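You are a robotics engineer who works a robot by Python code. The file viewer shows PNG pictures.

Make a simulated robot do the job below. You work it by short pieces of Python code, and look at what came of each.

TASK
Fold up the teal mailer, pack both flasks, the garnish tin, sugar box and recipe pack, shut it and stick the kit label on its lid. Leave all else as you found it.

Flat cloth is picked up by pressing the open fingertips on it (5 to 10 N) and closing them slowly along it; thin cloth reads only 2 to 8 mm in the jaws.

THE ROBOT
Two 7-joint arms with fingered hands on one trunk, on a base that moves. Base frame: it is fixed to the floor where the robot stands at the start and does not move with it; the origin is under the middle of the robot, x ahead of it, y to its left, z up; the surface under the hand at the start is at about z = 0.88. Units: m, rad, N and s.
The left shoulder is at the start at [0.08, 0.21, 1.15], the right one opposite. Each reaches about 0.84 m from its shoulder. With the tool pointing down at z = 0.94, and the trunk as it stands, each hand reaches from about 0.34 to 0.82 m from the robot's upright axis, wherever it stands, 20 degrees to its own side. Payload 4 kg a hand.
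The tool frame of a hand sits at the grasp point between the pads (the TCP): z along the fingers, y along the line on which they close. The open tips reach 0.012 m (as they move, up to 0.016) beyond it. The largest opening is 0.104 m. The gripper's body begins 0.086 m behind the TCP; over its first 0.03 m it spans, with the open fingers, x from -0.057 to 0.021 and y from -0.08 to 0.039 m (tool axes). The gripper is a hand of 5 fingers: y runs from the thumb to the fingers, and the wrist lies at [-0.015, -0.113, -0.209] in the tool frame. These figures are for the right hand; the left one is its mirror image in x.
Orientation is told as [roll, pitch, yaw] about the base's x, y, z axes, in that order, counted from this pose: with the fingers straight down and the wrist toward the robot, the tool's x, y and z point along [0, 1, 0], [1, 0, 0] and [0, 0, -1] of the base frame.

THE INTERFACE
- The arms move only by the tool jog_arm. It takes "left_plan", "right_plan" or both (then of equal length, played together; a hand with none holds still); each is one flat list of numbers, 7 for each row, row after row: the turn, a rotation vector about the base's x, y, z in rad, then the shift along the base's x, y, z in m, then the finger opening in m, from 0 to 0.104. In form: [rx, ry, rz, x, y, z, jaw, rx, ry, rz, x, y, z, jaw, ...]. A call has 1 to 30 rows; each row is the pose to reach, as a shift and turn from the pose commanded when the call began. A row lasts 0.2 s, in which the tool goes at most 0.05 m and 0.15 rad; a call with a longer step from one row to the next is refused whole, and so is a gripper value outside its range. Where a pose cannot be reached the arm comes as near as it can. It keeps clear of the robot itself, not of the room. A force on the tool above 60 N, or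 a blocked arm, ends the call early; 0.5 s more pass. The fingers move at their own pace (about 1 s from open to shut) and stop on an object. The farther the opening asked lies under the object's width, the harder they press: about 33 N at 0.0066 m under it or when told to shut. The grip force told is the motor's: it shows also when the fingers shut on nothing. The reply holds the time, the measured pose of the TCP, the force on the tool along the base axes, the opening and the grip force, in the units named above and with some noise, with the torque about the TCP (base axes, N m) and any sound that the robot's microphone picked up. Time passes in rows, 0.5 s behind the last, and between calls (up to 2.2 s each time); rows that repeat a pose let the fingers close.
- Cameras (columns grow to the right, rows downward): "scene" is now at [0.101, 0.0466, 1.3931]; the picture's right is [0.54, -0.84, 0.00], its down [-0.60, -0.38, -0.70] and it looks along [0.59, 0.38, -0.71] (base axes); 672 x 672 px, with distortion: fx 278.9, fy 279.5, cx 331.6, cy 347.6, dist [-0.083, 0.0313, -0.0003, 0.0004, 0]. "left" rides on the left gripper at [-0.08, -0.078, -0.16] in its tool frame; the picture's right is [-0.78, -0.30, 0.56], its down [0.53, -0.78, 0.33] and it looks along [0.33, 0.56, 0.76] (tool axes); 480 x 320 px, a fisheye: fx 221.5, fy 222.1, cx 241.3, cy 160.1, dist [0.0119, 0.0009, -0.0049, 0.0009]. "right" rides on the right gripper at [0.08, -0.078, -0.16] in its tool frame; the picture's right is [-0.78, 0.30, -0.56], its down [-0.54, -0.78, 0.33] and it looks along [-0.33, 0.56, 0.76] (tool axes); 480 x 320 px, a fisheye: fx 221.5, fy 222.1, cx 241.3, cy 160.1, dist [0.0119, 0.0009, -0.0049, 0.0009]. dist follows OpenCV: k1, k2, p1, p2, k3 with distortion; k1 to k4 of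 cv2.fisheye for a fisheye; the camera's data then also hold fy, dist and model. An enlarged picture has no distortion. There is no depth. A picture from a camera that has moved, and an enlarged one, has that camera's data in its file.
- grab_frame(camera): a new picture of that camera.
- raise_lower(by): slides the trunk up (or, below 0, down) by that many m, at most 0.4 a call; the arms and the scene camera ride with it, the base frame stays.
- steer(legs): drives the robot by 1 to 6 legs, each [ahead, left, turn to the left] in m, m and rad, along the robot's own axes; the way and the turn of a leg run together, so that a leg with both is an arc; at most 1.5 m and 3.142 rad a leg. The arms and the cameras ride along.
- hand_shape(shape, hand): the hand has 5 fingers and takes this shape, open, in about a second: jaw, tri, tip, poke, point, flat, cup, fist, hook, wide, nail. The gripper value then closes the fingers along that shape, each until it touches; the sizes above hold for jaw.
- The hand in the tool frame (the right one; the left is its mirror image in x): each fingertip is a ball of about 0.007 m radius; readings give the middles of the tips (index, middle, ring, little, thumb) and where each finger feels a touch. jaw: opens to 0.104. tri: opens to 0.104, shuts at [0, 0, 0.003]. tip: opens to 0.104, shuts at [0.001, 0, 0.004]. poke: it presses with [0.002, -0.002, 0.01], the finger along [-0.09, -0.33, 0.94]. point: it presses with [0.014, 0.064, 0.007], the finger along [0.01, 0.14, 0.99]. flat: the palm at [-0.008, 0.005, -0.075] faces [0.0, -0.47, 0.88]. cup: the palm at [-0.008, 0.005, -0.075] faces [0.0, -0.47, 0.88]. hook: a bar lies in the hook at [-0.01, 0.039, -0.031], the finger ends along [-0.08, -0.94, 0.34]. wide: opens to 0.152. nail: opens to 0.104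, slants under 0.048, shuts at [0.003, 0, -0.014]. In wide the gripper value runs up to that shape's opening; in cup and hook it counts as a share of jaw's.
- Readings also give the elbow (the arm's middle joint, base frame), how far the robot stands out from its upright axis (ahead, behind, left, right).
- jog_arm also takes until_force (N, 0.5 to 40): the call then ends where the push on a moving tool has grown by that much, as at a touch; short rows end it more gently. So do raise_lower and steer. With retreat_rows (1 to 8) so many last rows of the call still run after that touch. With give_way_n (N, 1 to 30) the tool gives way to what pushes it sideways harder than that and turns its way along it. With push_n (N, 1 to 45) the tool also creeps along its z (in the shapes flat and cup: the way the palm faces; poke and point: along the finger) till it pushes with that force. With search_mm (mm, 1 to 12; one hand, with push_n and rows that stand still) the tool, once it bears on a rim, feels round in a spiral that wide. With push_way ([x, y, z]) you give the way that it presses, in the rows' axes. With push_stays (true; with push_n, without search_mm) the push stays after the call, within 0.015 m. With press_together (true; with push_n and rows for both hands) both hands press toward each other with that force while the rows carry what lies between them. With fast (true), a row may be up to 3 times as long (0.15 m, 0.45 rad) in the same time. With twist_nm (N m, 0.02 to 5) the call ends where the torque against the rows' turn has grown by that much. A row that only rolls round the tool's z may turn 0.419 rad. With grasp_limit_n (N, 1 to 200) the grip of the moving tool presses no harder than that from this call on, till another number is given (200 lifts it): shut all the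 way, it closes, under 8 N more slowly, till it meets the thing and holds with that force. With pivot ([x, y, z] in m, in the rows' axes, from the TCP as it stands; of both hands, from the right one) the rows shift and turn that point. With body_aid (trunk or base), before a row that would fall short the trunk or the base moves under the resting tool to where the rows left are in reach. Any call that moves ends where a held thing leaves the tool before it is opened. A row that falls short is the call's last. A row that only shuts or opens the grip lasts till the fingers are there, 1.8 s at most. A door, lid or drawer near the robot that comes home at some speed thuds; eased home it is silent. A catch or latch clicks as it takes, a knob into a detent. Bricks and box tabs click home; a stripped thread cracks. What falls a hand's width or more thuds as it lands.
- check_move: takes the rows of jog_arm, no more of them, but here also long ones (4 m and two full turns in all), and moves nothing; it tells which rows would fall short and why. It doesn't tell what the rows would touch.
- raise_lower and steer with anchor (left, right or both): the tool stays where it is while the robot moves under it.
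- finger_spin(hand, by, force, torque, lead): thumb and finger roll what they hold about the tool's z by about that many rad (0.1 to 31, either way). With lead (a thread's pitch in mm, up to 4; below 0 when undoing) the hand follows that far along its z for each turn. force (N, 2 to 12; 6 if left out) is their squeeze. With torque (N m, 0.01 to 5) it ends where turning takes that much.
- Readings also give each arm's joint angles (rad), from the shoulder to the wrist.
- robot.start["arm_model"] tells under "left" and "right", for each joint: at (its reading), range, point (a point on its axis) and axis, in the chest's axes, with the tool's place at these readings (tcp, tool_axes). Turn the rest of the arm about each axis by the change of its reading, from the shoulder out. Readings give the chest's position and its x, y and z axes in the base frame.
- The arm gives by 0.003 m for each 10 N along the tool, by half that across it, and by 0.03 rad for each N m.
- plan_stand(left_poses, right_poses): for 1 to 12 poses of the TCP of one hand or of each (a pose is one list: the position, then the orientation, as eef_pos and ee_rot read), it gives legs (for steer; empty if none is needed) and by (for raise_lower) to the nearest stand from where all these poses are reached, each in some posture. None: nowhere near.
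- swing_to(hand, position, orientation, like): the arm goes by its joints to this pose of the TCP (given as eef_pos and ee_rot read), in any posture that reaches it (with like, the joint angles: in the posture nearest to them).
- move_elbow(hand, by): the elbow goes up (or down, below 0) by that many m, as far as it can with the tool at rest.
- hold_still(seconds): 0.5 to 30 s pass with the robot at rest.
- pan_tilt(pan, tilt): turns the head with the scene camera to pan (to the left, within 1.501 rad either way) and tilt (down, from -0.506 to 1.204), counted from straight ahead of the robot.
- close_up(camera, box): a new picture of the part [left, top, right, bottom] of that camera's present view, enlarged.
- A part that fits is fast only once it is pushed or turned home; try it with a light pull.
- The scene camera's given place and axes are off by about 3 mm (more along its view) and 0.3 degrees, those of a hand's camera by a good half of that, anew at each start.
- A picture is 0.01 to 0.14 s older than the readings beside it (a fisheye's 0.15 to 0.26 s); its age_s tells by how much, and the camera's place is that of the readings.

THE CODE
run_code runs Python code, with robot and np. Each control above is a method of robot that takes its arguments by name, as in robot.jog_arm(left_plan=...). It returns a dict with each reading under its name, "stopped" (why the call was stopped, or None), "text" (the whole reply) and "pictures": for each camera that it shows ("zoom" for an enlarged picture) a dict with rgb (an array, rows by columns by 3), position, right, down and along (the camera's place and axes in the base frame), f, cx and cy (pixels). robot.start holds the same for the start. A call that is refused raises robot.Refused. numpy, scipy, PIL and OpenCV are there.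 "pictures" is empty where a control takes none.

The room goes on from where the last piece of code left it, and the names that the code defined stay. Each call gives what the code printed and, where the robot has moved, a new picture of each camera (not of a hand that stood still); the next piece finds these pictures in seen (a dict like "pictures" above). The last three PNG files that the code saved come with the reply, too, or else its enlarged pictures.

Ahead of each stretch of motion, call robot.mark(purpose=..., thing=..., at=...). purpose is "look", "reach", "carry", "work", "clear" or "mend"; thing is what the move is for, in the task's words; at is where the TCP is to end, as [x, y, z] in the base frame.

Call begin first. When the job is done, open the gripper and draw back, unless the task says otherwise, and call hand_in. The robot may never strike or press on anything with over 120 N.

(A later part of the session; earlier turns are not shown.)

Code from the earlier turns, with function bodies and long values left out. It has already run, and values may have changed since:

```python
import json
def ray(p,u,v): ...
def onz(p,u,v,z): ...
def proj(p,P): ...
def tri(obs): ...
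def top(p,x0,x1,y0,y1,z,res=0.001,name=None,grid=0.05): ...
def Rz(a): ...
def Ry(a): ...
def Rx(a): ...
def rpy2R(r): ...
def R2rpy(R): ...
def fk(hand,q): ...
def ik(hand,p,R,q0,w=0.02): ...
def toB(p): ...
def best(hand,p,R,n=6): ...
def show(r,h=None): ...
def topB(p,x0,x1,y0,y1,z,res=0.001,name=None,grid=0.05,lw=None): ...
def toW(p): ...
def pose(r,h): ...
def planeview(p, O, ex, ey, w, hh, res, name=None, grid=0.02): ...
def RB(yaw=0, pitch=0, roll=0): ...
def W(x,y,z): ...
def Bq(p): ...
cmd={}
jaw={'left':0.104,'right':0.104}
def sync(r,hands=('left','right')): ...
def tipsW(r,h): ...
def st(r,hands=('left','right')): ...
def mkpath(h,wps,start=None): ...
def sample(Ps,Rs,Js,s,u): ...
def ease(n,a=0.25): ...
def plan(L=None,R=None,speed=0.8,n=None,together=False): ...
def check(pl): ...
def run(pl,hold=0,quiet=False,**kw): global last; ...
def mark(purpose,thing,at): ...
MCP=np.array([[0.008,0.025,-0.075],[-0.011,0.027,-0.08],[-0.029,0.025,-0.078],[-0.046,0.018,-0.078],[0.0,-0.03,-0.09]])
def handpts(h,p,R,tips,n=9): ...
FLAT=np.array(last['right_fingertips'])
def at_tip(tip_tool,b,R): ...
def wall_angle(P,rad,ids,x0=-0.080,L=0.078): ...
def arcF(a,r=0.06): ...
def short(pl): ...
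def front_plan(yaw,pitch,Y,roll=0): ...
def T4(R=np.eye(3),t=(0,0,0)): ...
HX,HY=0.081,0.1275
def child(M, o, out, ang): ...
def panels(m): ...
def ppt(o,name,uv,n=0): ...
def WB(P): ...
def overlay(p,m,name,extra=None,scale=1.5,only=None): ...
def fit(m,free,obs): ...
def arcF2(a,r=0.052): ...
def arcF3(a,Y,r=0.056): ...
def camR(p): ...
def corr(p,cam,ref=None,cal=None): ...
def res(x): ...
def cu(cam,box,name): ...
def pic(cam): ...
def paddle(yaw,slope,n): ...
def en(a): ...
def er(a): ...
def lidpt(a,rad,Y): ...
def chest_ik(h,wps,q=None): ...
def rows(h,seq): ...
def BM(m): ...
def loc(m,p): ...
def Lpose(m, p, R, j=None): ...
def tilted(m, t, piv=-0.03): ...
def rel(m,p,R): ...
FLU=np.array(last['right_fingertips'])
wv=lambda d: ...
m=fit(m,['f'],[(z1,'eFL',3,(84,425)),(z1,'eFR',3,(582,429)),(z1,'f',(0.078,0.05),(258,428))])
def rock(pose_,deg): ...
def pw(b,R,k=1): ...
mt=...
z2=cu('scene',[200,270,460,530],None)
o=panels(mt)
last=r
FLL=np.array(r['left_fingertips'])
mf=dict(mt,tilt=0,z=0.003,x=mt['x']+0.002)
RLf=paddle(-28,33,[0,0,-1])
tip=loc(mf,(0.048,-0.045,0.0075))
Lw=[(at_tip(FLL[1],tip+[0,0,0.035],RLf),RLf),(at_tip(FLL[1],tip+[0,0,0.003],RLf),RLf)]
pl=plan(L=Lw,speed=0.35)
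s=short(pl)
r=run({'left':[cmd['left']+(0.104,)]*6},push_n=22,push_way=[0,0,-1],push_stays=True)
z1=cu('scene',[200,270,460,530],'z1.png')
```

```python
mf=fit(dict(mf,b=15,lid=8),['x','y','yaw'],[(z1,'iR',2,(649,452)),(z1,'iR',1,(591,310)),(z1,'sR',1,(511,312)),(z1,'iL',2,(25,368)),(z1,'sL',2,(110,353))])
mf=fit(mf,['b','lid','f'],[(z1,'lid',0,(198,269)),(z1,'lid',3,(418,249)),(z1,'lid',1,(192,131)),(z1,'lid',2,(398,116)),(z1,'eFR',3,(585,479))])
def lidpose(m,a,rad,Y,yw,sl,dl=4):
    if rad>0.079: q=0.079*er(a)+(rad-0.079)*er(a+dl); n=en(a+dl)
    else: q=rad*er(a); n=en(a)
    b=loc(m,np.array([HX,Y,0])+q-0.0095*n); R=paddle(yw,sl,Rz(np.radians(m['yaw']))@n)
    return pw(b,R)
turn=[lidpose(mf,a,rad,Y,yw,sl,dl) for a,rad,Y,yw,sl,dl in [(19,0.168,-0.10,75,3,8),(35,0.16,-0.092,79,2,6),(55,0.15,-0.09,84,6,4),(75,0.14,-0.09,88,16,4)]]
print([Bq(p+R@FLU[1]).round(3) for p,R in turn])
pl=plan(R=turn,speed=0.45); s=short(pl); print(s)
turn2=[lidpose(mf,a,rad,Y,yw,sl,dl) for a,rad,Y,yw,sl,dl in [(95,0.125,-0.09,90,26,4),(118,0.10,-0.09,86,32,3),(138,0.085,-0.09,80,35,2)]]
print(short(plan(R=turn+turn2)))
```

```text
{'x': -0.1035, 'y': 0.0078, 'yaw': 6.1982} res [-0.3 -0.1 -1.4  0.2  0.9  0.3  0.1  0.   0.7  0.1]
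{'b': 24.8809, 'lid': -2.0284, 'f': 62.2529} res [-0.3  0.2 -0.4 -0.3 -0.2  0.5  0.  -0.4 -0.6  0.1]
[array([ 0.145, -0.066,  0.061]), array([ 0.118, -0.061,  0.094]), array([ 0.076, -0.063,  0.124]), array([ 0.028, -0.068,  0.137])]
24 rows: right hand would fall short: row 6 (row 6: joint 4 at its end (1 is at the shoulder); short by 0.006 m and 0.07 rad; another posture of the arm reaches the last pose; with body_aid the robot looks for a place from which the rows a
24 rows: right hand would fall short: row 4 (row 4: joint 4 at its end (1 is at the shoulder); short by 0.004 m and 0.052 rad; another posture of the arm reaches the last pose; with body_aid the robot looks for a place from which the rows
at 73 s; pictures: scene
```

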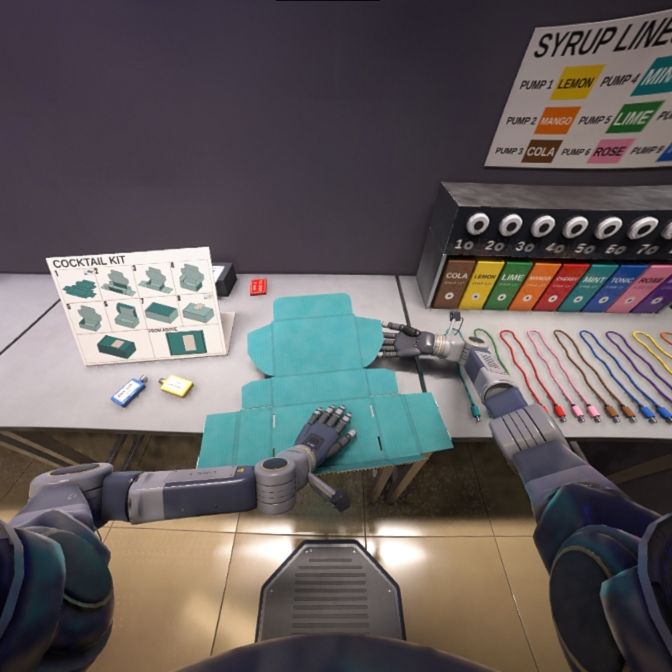

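```python
turn=[lidpose(mf,a,rad,Y,yw,sl,dl) for a,rad,Y,yw,sl,dl in [(26,0.162,-0.103,72,5,0),(40,0.155,-0.094,77,3,1),(57,0.148,-0.09,83,7,1),(75,0.14,-0.09,88,16,1)]]
pl=plan(R=turn,speed=0.55); s=short(pl); print(s)
assert 'every row' in s
mark('work','teal mailer',turn[-1][0])
r=run(pl,hold=2); st(r,('left',))
z1=cu('scene',[200,270,460,530],'z1.png'); overlay(z1,dict(mf,b=75,lid=0),'o1.png')
```

```text
19 rows: every row is in reach
right B [-0.0499 -0.1255  0.1798] roll,-pitch,yaw [88.9 19.6 47.3] F [ 1.3 -1.  -1.1] T [0.05 0.08 0.05] open 0.0 grip 0.1 q [ 0.71  0.85 -0.92  1.    2.   -1.77  0.26]
  > left_mean force: [1.35, 2.83, 21.08]
  > left_still pressing with: 22
  > left_touch: [[-0.0119, 0.0956, -0.0188], [0.0096, 0.106, -0.0171], [0.0326, 0.0971, -0.0175], -, -]
  > right_mean force: [1.42, -0.03, -0.15]
  > right_touch: [-, -, -, -, [0.025, 0.0027, -0.0657]]
  > right joints allow a turn about the tool's z of: [1.571, -1.047]
left B [-0.1378  0.0024 -0.0324] roll,-pitch,yaw [  0.4 -10.4 -27.9] F [ 2.5  2.  22. ] T [-0.88 -1.88  0.28] open 0.0 grip 0.0 q [ 0.89  0.74 -2.24  1.93 -0.21 -1.03  1.22]
  > left_mean force: [1.35, 2.83, 21.08]
  > left_still pressing with: 22
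  > left_touch: [[-0.0119, 0.0956, -0.0188], [0.0096, 0.106, -0.0171], [0.0326, 0.0971, -0.0175], -, -]
  > right_mean force: [1.42, -0.03, -0.15]
  > right_touch: [-, -, -, -, [0.025, 0.0027, -0.0657]]
  > right joints allow a turn about the tool's z of: [1.571, -1.047]
at 78 s; pictures: scene, right, z1.png, o1.png
```

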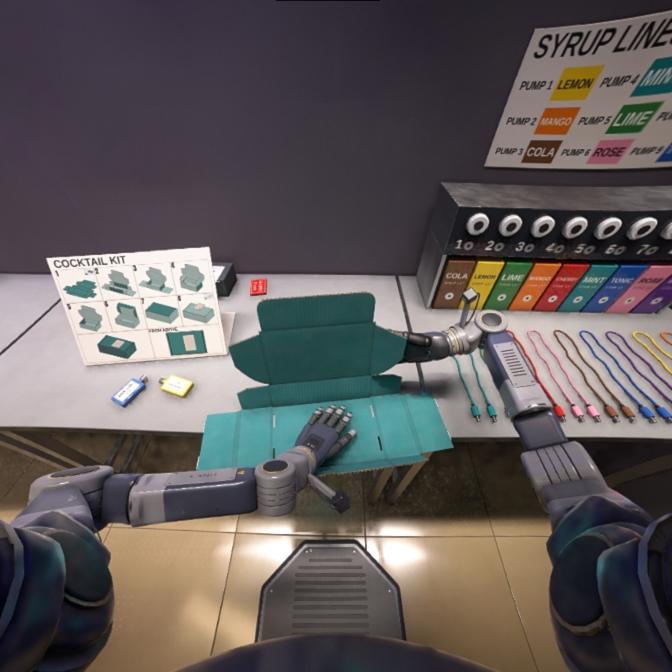

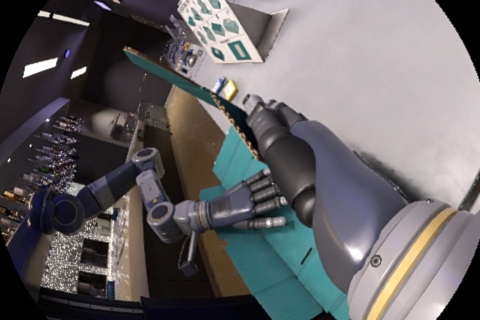

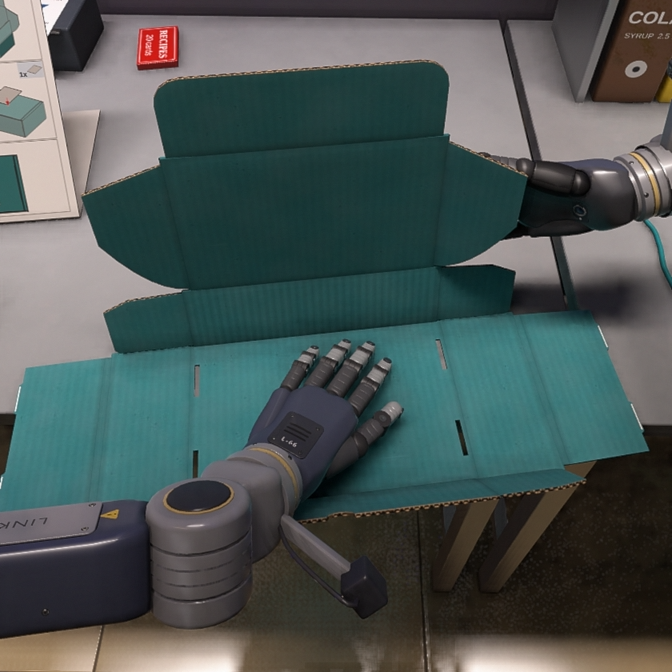

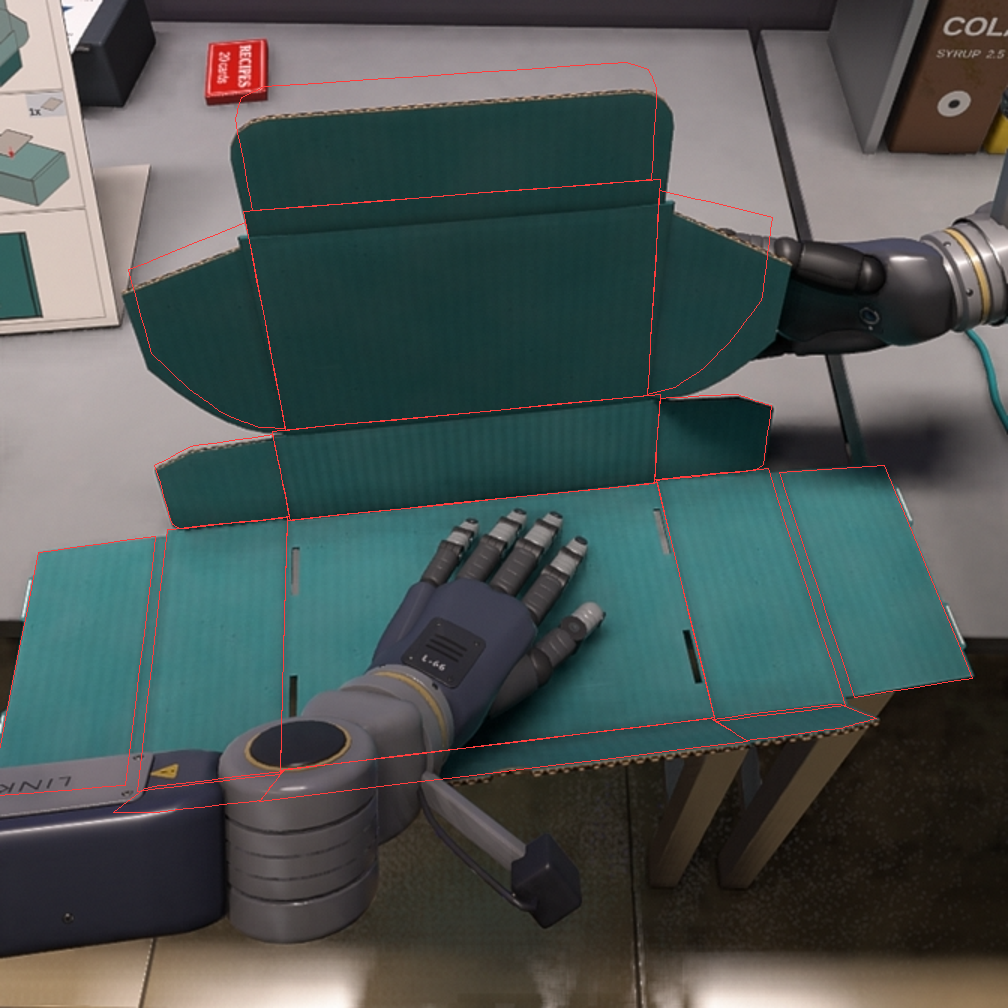

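```python
turn2=[lidpose(mf,a,rad,Y,yw,sl,dl) for a,rad,Y,yw,sl,dl in [(97,0.122,-0.09,92,27,3),(118,0.095,-0.09,90,34,2),(139,0.072,-0.09,86,37,0)]]
pl=plan(R=turn2,speed=0.5); s=short(pl); print(s)
assert 'every row' in s
mark('work','teal mailer',turn2[-1][0])
r=run(pl,hold=2); st(r,('left',))
z1=cu('scene',[200,270,460,530],'z1.png'); overlay(z1,dict(mf,b=139,lid=0),'o1.png')
```

```text
17 rows: every row is in reach
right B [-0.1305 -0.1606  0.0577] roll,-pitch,yaw [33.9  5.4 60. ] F [1.8 1.1 3.1] T [ 0.22 -0.23 -0.08] open 0.0958 grip 0.0 q [ 1.04  0.69 -1.2   1.55  1.44 -1.7  -0.47]
  > left_mean force: [1.43, 2.48, 20.78]
  > left_still pressing with: 22
  > left_touch: [-, [0.0109, 0.1063, -0.0169], [0.0333, 0.0971, -0.0186], -, -]
  > right_mean force: [1.19, 0.83, 2.81]
  > right_touch: [[0.0111, 0.0926, -0.0173], [-0.0101, 0.1044, -0.0138], [-0.0319, 0.0941, -0.0169], -, -]
  > right joints allow a turn about the tool's z of: [3.665, -2.094]
left B [-0.138   0.0025 -0.0326] roll,-pitch,yaw [  0.4 -10.4 -27.9] F [ 1.7  1.1 20.8] T [-0.85 -1.86  0.23] open 0.0 grip 0.1 q [ 0.89  0.75 -2.24  1.93 -0.21 -1.03  1.21]
  > left_mean force: [1.43, 2.48, 20.78]
  > left_still pressing with: 22
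  > left_touch: [-, [0.0109, 0.1063, -0.0169], [0.0333, 0.0971, -0.0186], -, -]
  > right_mean force: [1.19, 0.83, 2.81]
  > right_touch: [[0.0111, 0.0926, -0.0173], [-0.0101, 0.1044, -0.0138], [-0.0319, 0.0941, -0.0169], -, -]
  > right joints allow a turn about the tool's z of: [3.665, -2.094]
at 82 s; pictures: scene, right, z1.png, o1.png
```

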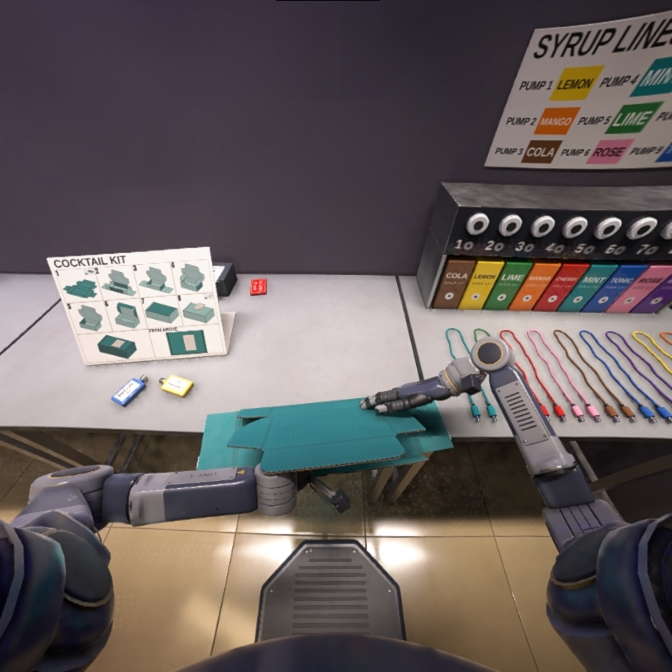

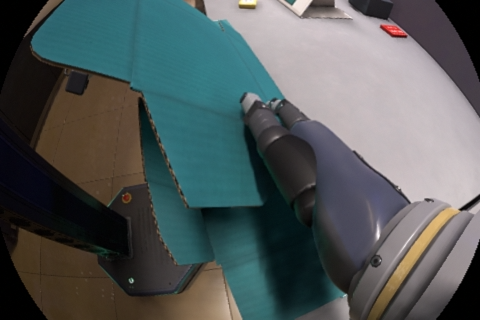

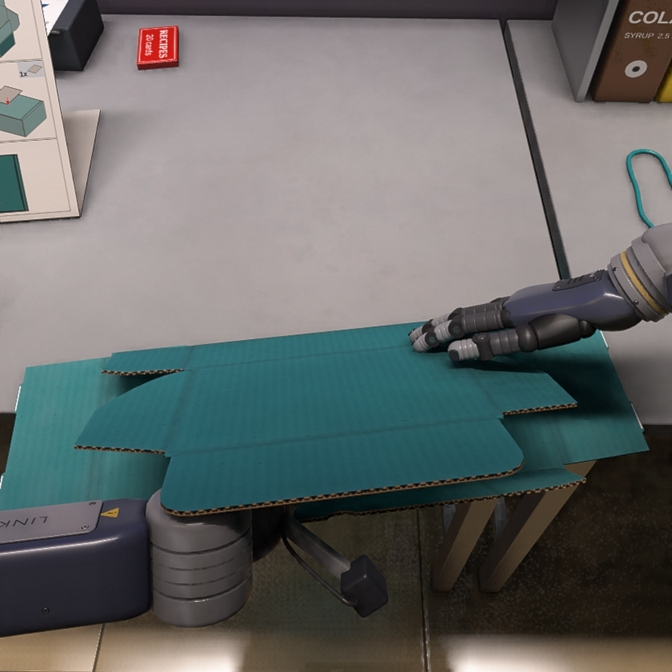

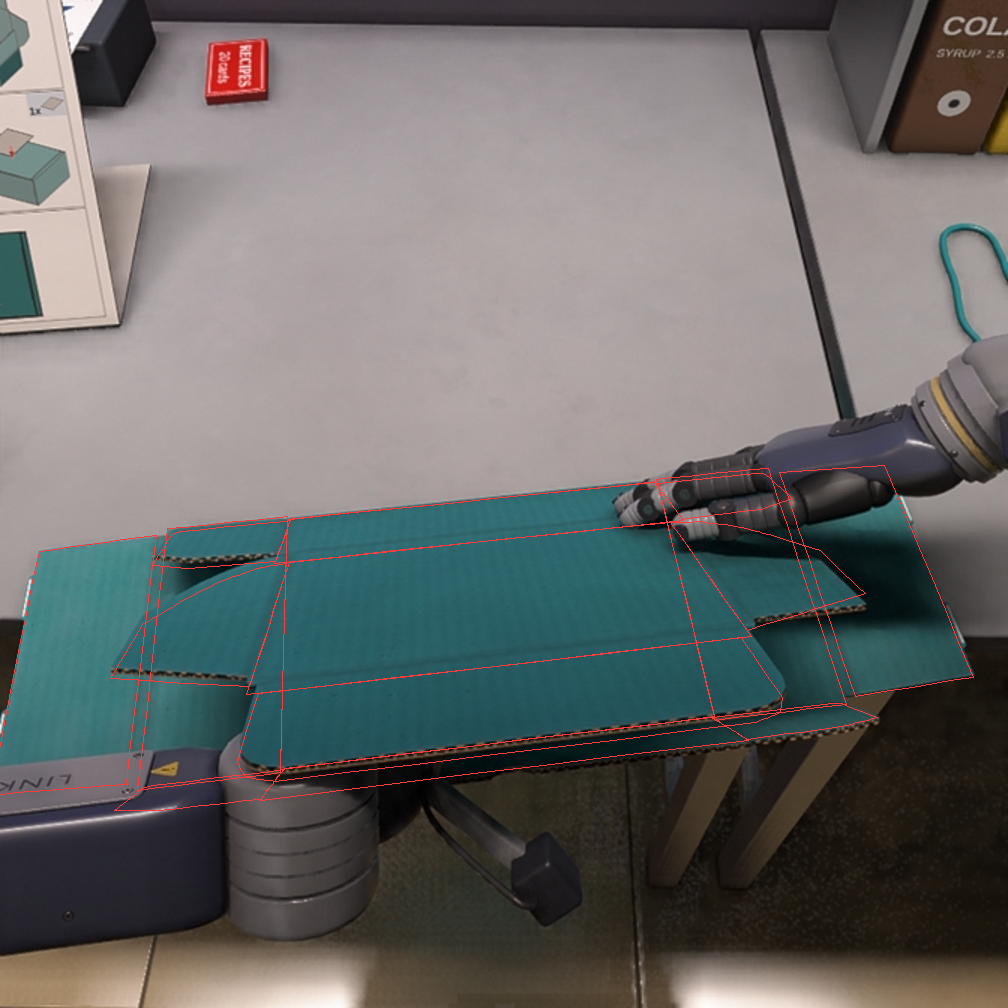

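```python
wp=[lidpose(mf,146,0.070,-0.09,85,38,0)]
r=run(plan(R=wp,n=3),hold=3)
z1=cu('scene',[200,270,460,530],None); zmax=z1
zr=cu('right',[20,0,340,320],'z2.png'); overlay(zr,dict(mf,b=143,lid=0),'o2.png',only=['b','lid','eBR','wR','tuck'])
back=[lidpose(mf,a,rad,Y,yw,sl,dl) for a,rad,Y,yw,sl,dl in [(120,0.075,-0.092,86,37,0),(95,0.08,-0.10,84,37,0),(66,0.085,-0.125,80,37,0)]]
# keep the hand's roll nearly as it is on the way back
back=[(at_tip(FLU[1],Bq(p+R@FLU[1]),paddle(yw,37,en(an))),paddle(yw,37,en(an))) for (p,R),yw,an in zip(back,(88,90,90),(125,110,100))]
pl=plan(R=back,speed=0.5); s=short(pl); print(s)
mark('clear','teal mailer',back[-1][0])
r=run(pl,hold=1)
z1=cu('scene',[200,270,460,530],'z1.png'); overlay(z1,dict(mf,b=88,lid=0),'o1.png')
```

```text
right B [-0.1293 -0.1646  0.0488] roll,-pitch,yaw [28.5  3.4 61.8] F [2.  0.6 7.2] T [ 0.63 -0.38 -0.2 ] open 0.0001 grip 0.0 q [ 1.09  0.68 -1.24  1.59  1.4  -1.66 -0.56]
  > left_mean force: [0.75, 2.57, 21.48]
  > left_still pressing with: 22
  > left_touch: [-, [0.0106, 0.107, -0.0171], [0.033, 0.0967, -0.0192], -, -]
  > right_mean force: [2.59, 0.05, 7.06]
  > right_touch: [[0.0116, 0.0955, -0.0214], [-0.0097, 0.1047, -0.0162], -, -, -]
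  > right joints allow a turn about the tool's z of: [3.665, -2.269]
12 rows: every row is in reach
right B [-0.0489 -0.1606  0.117 ] roll,-pitch,yaw [59.7 23.4 47.3] F [ 1.2  0.4 -0.3] T [-0.01  0.01  0.01] open 0.096 grip 0.0 q [ 0.71  0.97 -1.02  1.03  1.7  -1.78 -0.01]
  > left_still pressing with: 22
  > left_touch: [-, [0.0113, 0.1058, -0.0167], [0.0337, 0.0956, -0.0187], -, -]
  > right joints allow a turn about the tool's z of: [1.92, -0.873]
at 87 s; pictures: scene, right, o2.png, z1.png, o1.png
```

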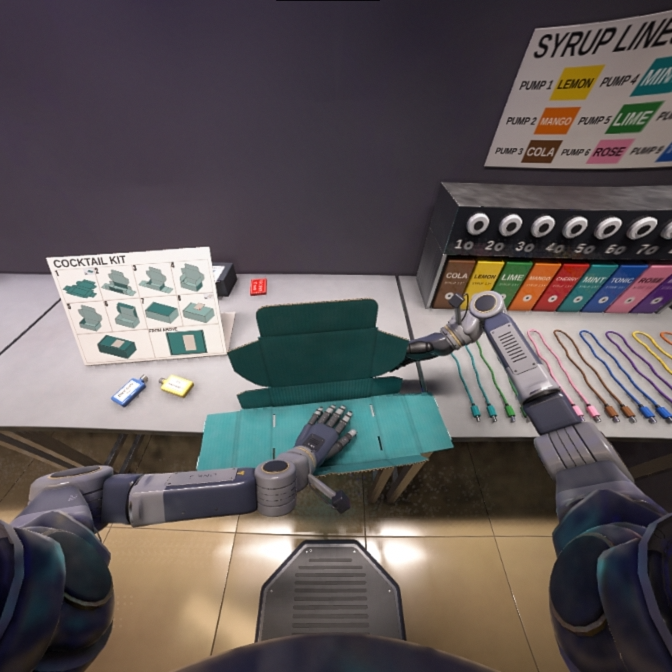

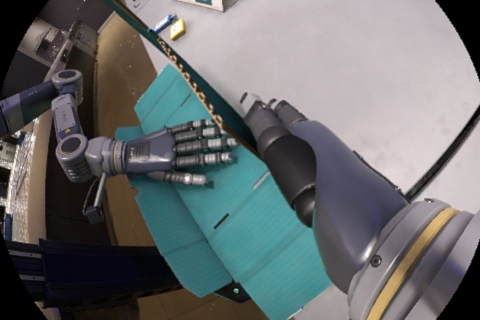

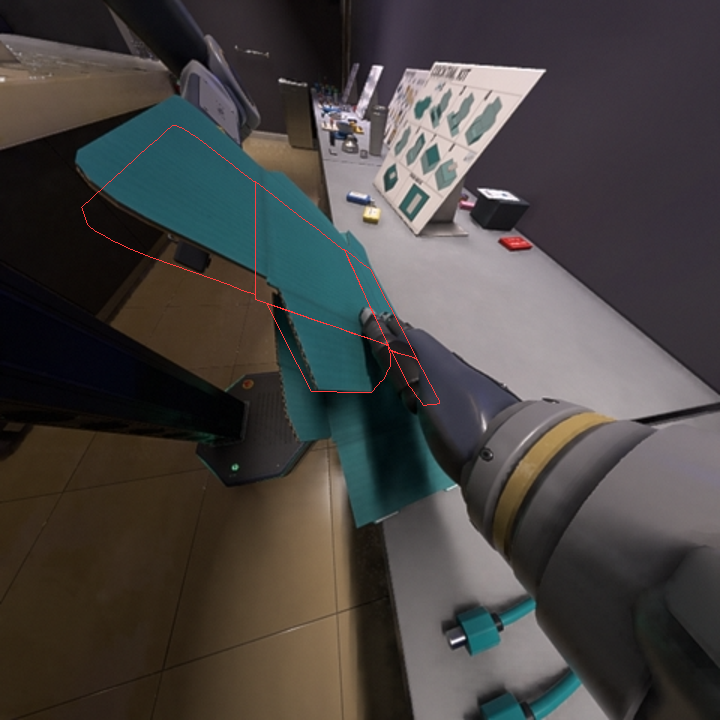

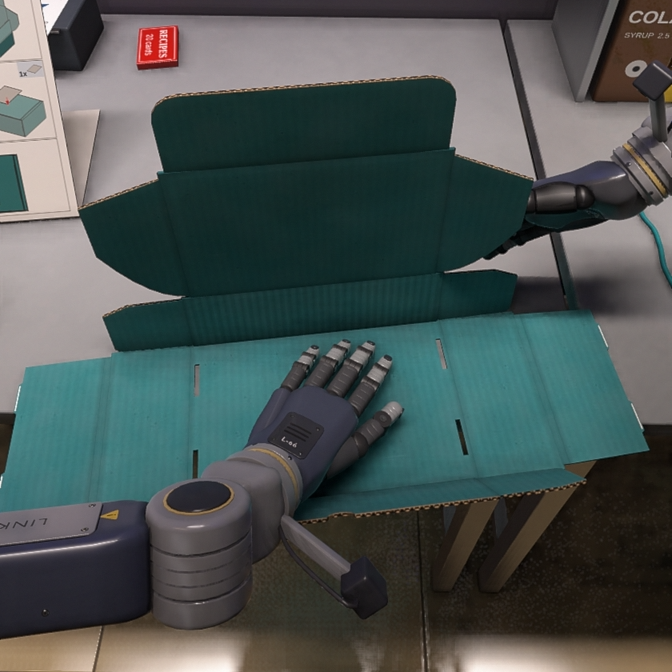

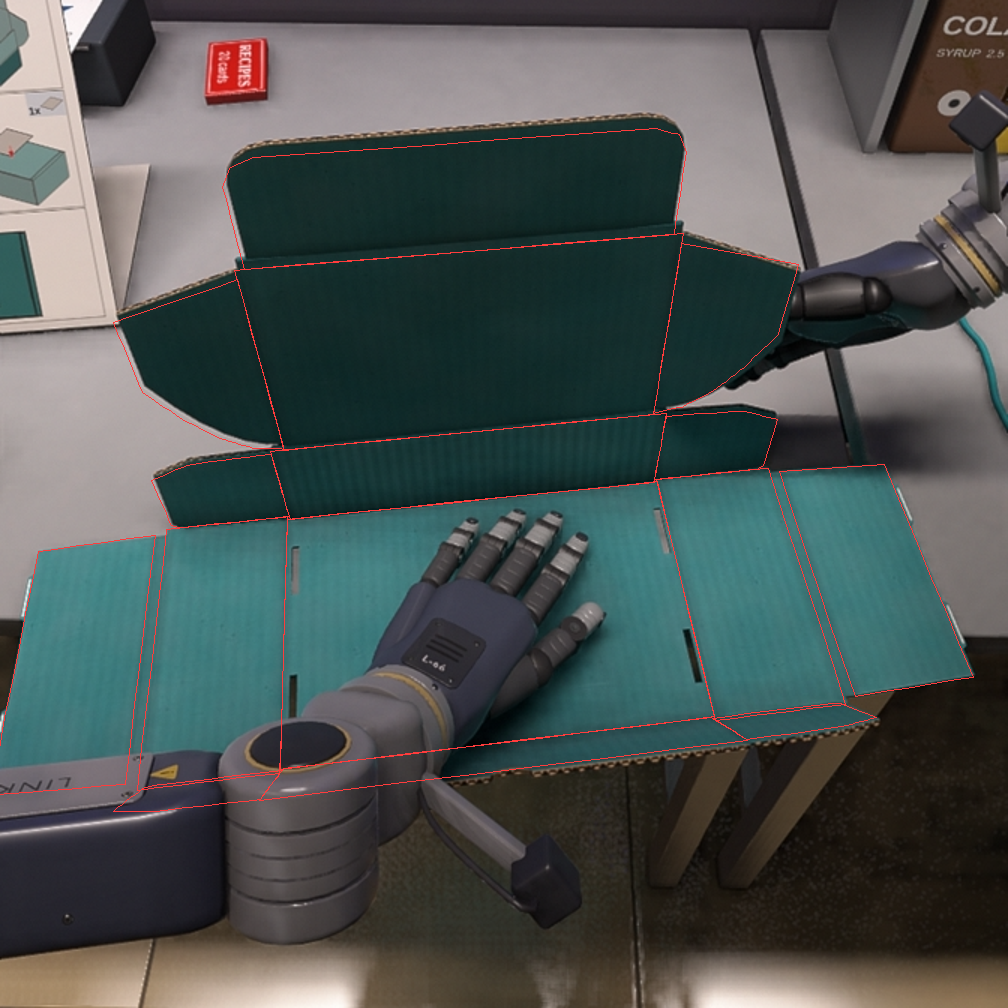

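```python
import re
mf=fit(dict(mf,b=86,lid=0),['b','lid'],[(z1,'lid',0,(188,297)),(z1,'lid',3,(437,272)),(z1,'lid',1,(158,173)),(z1,'lid',2,(454,149)),(z1,'wL',5,(79,209)),(z1,'wR',5,(533,178))])
def truecmd(h):
    r=robot.check_move(**{h+'_plan':[0,0,0,0,0,0,float(jaw[h])]})
    l=[x for x in r['text'].split('\n') if x.startswith(h+' fingertips at')][0]
    T=np.array(json.loads(l[l.index('[['):])); t=np.array(last[h+'_fingertips'])
    p=(T-t@cmd[h][1].T).mean(0); print(h,'commanded',Bq(p),'was',Bq(cmd[h][0])); cmd[h]=(p,cmd[h][1])
truecmd('left')
print(Bq(tipsW(last,'right')))
B=np.linalg.inv(BM(mf)); print('R tips local',[(B@np.r_[t,1])[:3].round(3) for t in Bq(tipsW(last,'right'))])
```

```text
{'b': 85.6971, 'lid': 1.4318} res [ 1.4  0.1 -2.1  1.6 -1.1  2.1 -0.2  1.9 -2.5  1.4 -3.  -6.1]
left commanded [-0.1432  0.0051 -0.0464] was [-0.1386  0.0045 -0.0329]
[[ 0.0285 -0.0997  0.1002]
 [ 0.0329 -0.1039  0.0752]
 [ 0.0347 -0.1244  0.063 ]
 [ 0.0333 -0.1573  0.0611]
 [ 0.0172 -0.1182  0.148 ]]
R tips local [array([ 0.12 , -0.121,  0.097]), array([ 0.124, -0.126,  0.072]), array([ 0.123, -0.146,  0.06 ]), array([ 0.118, -0.179,  0.058]), array([ 0.106, -0.138,  0.145])]
at 87 s; pictures: scene
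```

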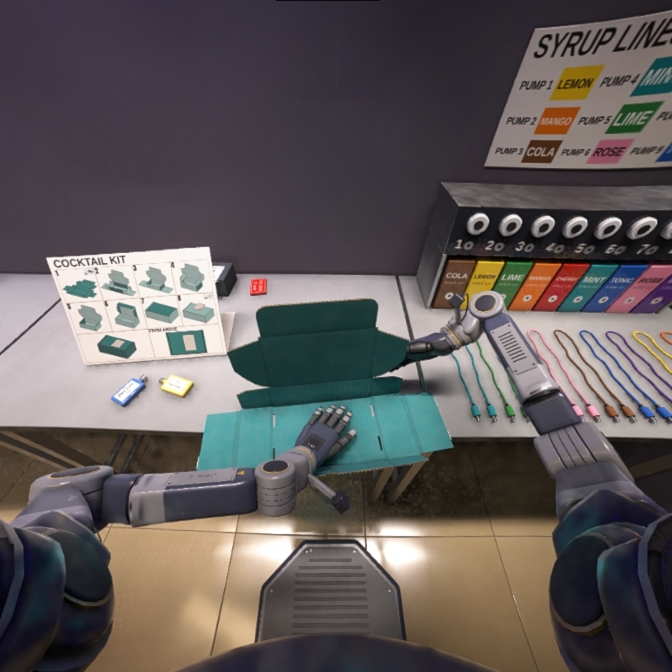

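```python
def spheres(h,tips,shape):
    t=np.array(tips,float).copy()
    if h=='left': t[:,0]*=-1
    P=[];Rr=[];N=[]
    def cap(a,b,r0,r1,n,nm):
        for u in np.linspace(0,1,n): P.append(np.array(a)*(1-u)+np.array(b)*u); Rr.append(r0*(1-u)+r1*u); N.append(nm+('T' if u==1 and r1==0.007 else ''))
    LEN=[0.086,0.098,0.089,0.069]
    for i,nm in enumerate(['idx','mid','ring','lit']):
        d=t[i]-MCP[i]; L=np.linalg.norm(d); e=d/L; nn=np.cross(e,[1,0,0]); nn/=np.linalg.norm(nn)
        bul=0 if shape=='flat' else np.sqrt(max(LEN[i]**2-L*L,0))/2*0.85
        if nn[1]<0 and nn[2]>-0.5: nn=-nn
        pip=MCP[i]+d*0.5+nn*bul
        cap(MCP[i],pip,0.010,0.009,6,nm); cap(pip,t[i],0.009,0.007,7,nm)
    base=np.array([0.010,-0.028,-0.092]) if shape=='flat' else np.array([0.0,-0.032,-0.09])
    mid=base*0.5+t[4]*0.5
    cap(base,base*0.7+t[4]*0.3,0.017,0.017,3,'thenar'); cap(mid,t[4],0.011,0.007,7,'th')
    for x0,x1 in ((0.006,0.0),(-0.017,-0.015),(-0.04,-0.03)): cap((x0,0.018,-0.083),(x1,-0.05,-0.13),0.014,0.018,6,'palm')
    cap((-0.015,-0.068,-0.15),(-0.015,-0.113,-0.209),0.036,0.052,4,'wrist')
    cap((0.02,-0.09,-0.175),(0.08,-0.085,-0.17),0.008,0.008,6,'cam'); cap((0.084,-0.085,-0.169),(0.084,-0.085,-0.169),0.026,0.026,1,'cam')
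    P=np.array(P)
    if h=='left': P[:,0]*=-1
    return P,np.array(Rr),N
def pdist(M,poly,Pb):
    q=(np.linalg.inv(M)@np.c_[Pb,np.ones(len(Pb))].T).T[:,:3]; q[:,2]+=0.0015
    A=np.array(poly,float);Bp=np.roll(A,-1,0);E=Bp-A
    w=q[:,None,:2]-A[None]; u=np.clip((w*E).sum(-1)/(E*E).sum(-1),0,1); d2=np.linalg.norm(w-u[...,None]*E,axis=-1).min(1)
    cr=E[None,:,0]*w[...,1]-E[None,:,1]*w[...,0]; inside=(cr>=0).all(1)|(cr<=0).all(1)
    return np.hypot(np.where(inside,0,d2),np.maximum(np.abs(q[:,2])-0.0015,0)),q
def hs(sp,pose_): return Bq(pose_[0]+sp[0]@pose_[1].T)
def clear(sp,pose_,m,lim=0.012,other=None):
    Pb=hs(sp,pose_); out=[]
    for k,(M,poly) in panels(m).items():
        d,q=pdist(M,poly,Pb); d=d-sp[1]; i=d.argmin()
        if d[i]<lim: out.append('%s:%s %.0f'%(k,sp[2][i],d[i]*1000))
    ex=-0.1128+0.0245*Pb[:,1]; d=np.hypot(np.maximum(ex-Pb[:,0],0),np.maximum(np.maximum(Pb[:,2],-0.035-Pb[:,2]),0))-sp[1]; i=d.argmin()
    if d[i]<lim: out.append('TABLE:%s %.0f'%(sp[2][i],d[i]*1000))
    if other is not None:
        Q=hs(*other); D=np.linalg.norm(Pb[:,None]-Q[None],axis=-1)-sp[1][:,None]-other[0][1][None]; i,j=np.unravel_index(D.argmin(),D.shape)
        if D[i,j]<0.035: out.append('HANDS:%s-%s %.0f'%(sp[2][i],other[0][2][j],D[i,j]*1000))
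    return ' '.join(out)
def touchpose(sp,R,m,panel,uv,tip,side=-1,gap=0.0):
    # put 'tip' over the point uv of the panel, then move along its normal until the hand just touches that face
    M,poly=panels(m)[panel]; n=M[:3,2]*side; b=(M@[uv[0],uv[1],0,1])[:3]
    for s in np.arange(0.09,-0.01,-0.0005):
        p=at_tip(tip,b+n*s,R); d,q=pdist(M,poly,hs(sp,(p,R))); d=d-sp[1]
        if d.min()<=gap: break
    i=d.argmin(); touchpose.info='%s at u=%.3f v=%.3f'%(sp[2][i],q[i,0],q[i,1])
    return (p,R)
spRF=spheres('right',FLAT,'flat'); spLF=spheres('left',FLAT*[-1,1,1],'flat')
m3=dict(mf,x=-0.070,y=0.002,yaw=-1.4)
Rb=paddle(92,28,[-1,0,0.15])
Rstop=touchpose(spRF,Rb,m3,'eBR',(0.052,0.033),FLAT[1],gap=0.001); print(touchpose.info,clear(spRF,Rstop,m3))
RLp=paddle(-25,40,[0,0,-1])
FL0=FLAT*[-1,1,1]
Lup=(cmd['left'][0]+[0,0,0.034]+wv([0.003,0,0]),cmd['left'][1])
Lmid=(at_tip(FL0[1],loc(mf,(0.052,0.06,0.0115)),RLp),RLp)
Lend=touchpose(spLF,RLp,m3,'b',(0.0115,0.075),FL0[1],side=1); print(touchpose.info)
for nm,p_,mm_ in (('up',Lup,mf),('mid',Lmid,mf),('end',Lend,m3)): print(nm,Bq(p_[0]+p_[1]@FL0[1]),clear(spLF,p_,mm_,0.02))
Rw=[(cmd['right'][0]+wv([0.008,-0.04,-0.01]),cmd['right'][1]),Rstop]
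print(short(plan(L=[Lup,Lmid,Lend],R=Rw)))
```

```text
ring at u=0.076 v=0.023 eBR:ring 1 iR:litT 8 TABLE:litT 7
midT at u=0.011 v=0.075
up [-0.0453 -0.033   0.0156] base:midT 6 b:ringT 18 TABLE:midT 9
mid [-0.0583  0.0731  0.0145] base:midT 4 TABLE:midT 7
end [0.0067 0.0751 0.015 ] base:midT 5 b:midT -0 eBL:litT 12 TABLE:midT 8
7 rows: every row is in reach
at 87 s; pictures: scene
```

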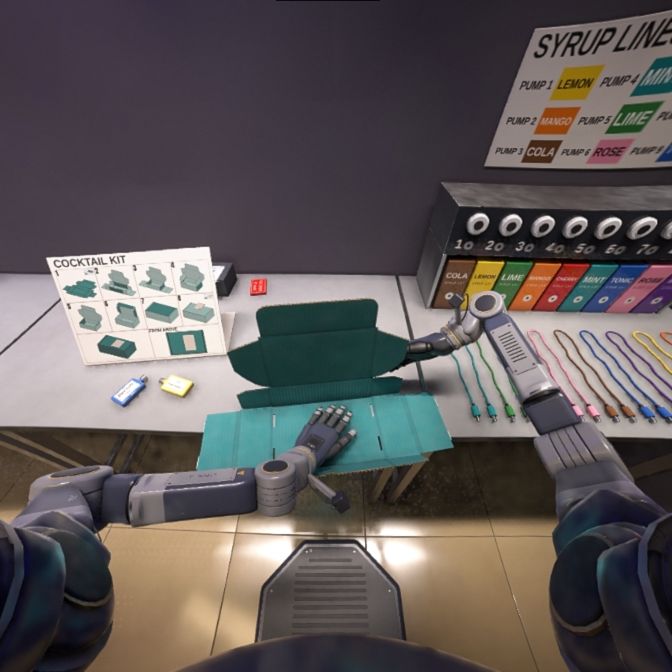

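```python
Rw=[(cmd['right'][0]+wv([0.008,-0.035,-0.008]),cmd['right'][1]),Rstop,Rstop]
pl=plan(L=[Lup,Lmid,Lend],R=Rw,speed=0.3,together=True); print(short(pl))
mark('work','teal mailer',Lend[0])
r=run(pl)
z1=cu('scene',[200,270,460,530],'z1.png'); overlay(z1,m3,'o1.png')
```

```text
17 rows: every row is in reach
left B [-0.0939  0.1105 -0.0022] roll,-pitch,yaw [  0.    0.7 -25.1] F [ 1.  -0.3  0.4] T [-0.01  0.02  0.01] open 0.0 grip 0.0 q [ 1.    1.15 -2.09  2.    0.41 -0.91  1.  ]
right B [-0.0482 -0.2331  0.0841] roll,-pitch,yaw [77.7 26.5 48.2] F [ 0.4  0.6 -0.3] T [0.02 0.01 0.  ] open 0.096 grip 0.0 q [ 0.7   1.   -1.    0.57  1.8  -1.94 -0.18]
  > left joints allow a turn about the tool's z of: [0.698, -2.094]
  > right joints allow a turn about the tool's z of: [1.571, -0.349]
at 92 s; pictures: scene, right, left, z1.png, o1.png
```

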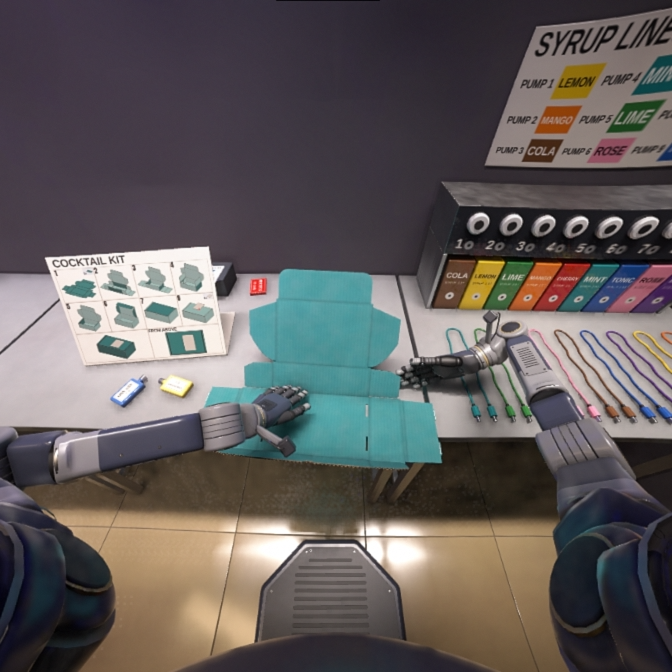

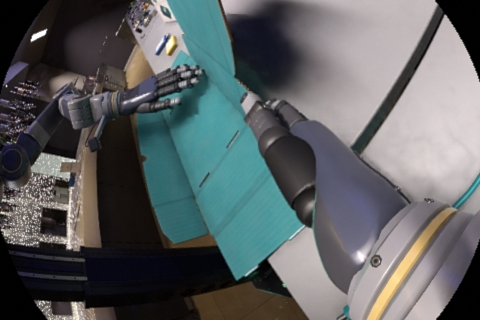

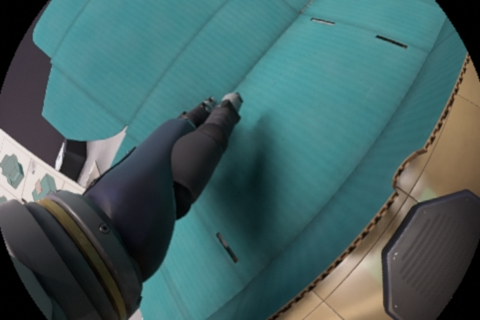

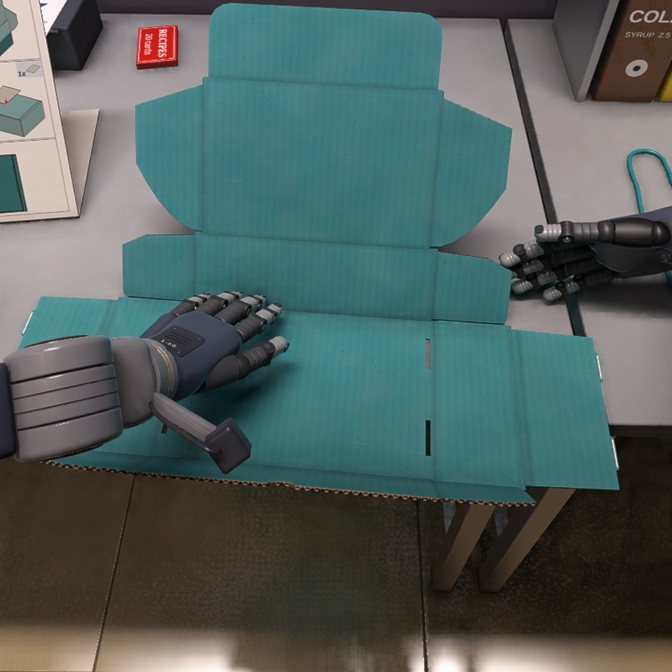

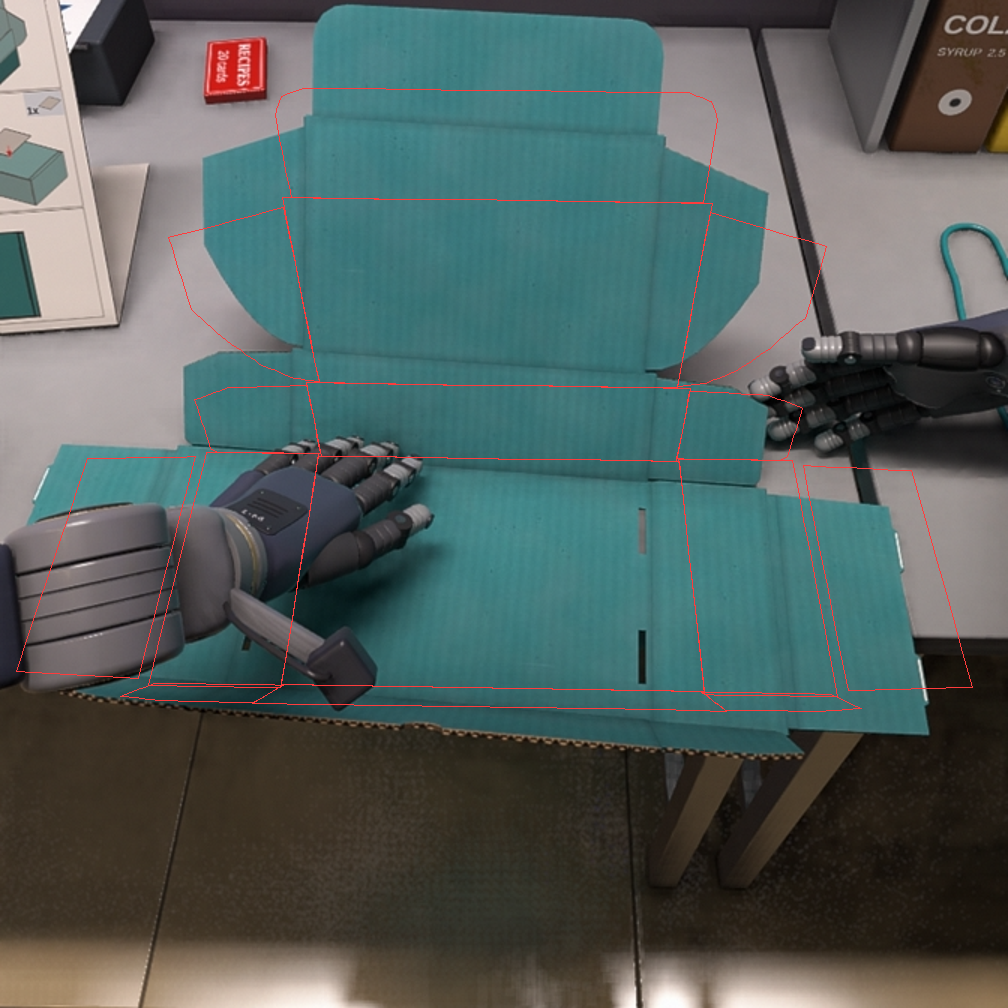

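```python
m=fit(dict(m3,b=66,lid=0),['x','y','yaw'],[(z1,'iR',2,(619,489)),(z1,'iR',1,(592,338)),(z1,'sR',1,(511,326)),(z1,'iL',2,(41,296)),(z1,'sL',2,(120,298)),(z1,'base',(0.06,-0.122),(428,339)),(z1,'base',(-0.058,-0.122),(428,456))])
m=fit(m,['b','lid','f'],[(z1,'lid',0,(201,233)),(z1,'lid',3,(430,247)),(z1,'lid',1,(203,77)),(z1,'lid',2,(444,90)),(z1,'wL',5,(136,105)),(z1,'wR',5,(512,129)),(z1,'eFR',3,(536,503)),(z1,'eBL',3,(123,245)),(z1,'f',(0.078,0.0125),(272,481))])
overlay(z1,m,'o1.png'); overlay(pic('right'),m,'o2.png',scale=2)
```

```text
{'x': -0.0785, 'y': 0.0293, 'yaw': -5.3247} res [ 0.7  1.3  0.5 -0.  -0.3  0.   0.2  1.  -1.3 -1.  -0.   0.3  0.  -2.1]
{'b': 53.2639, 'lid': 1.203, 'f': 61.6545} res [ 1.7 -0.2 -0.8  1.3  0.6  1.5 -1.6  2.  -0.7  1.1 -1.  -0.8  0.  -1.8 -0.9 -0.2 24.8  3.5]
at 92 s; pictures: o1.png, o2.png
```

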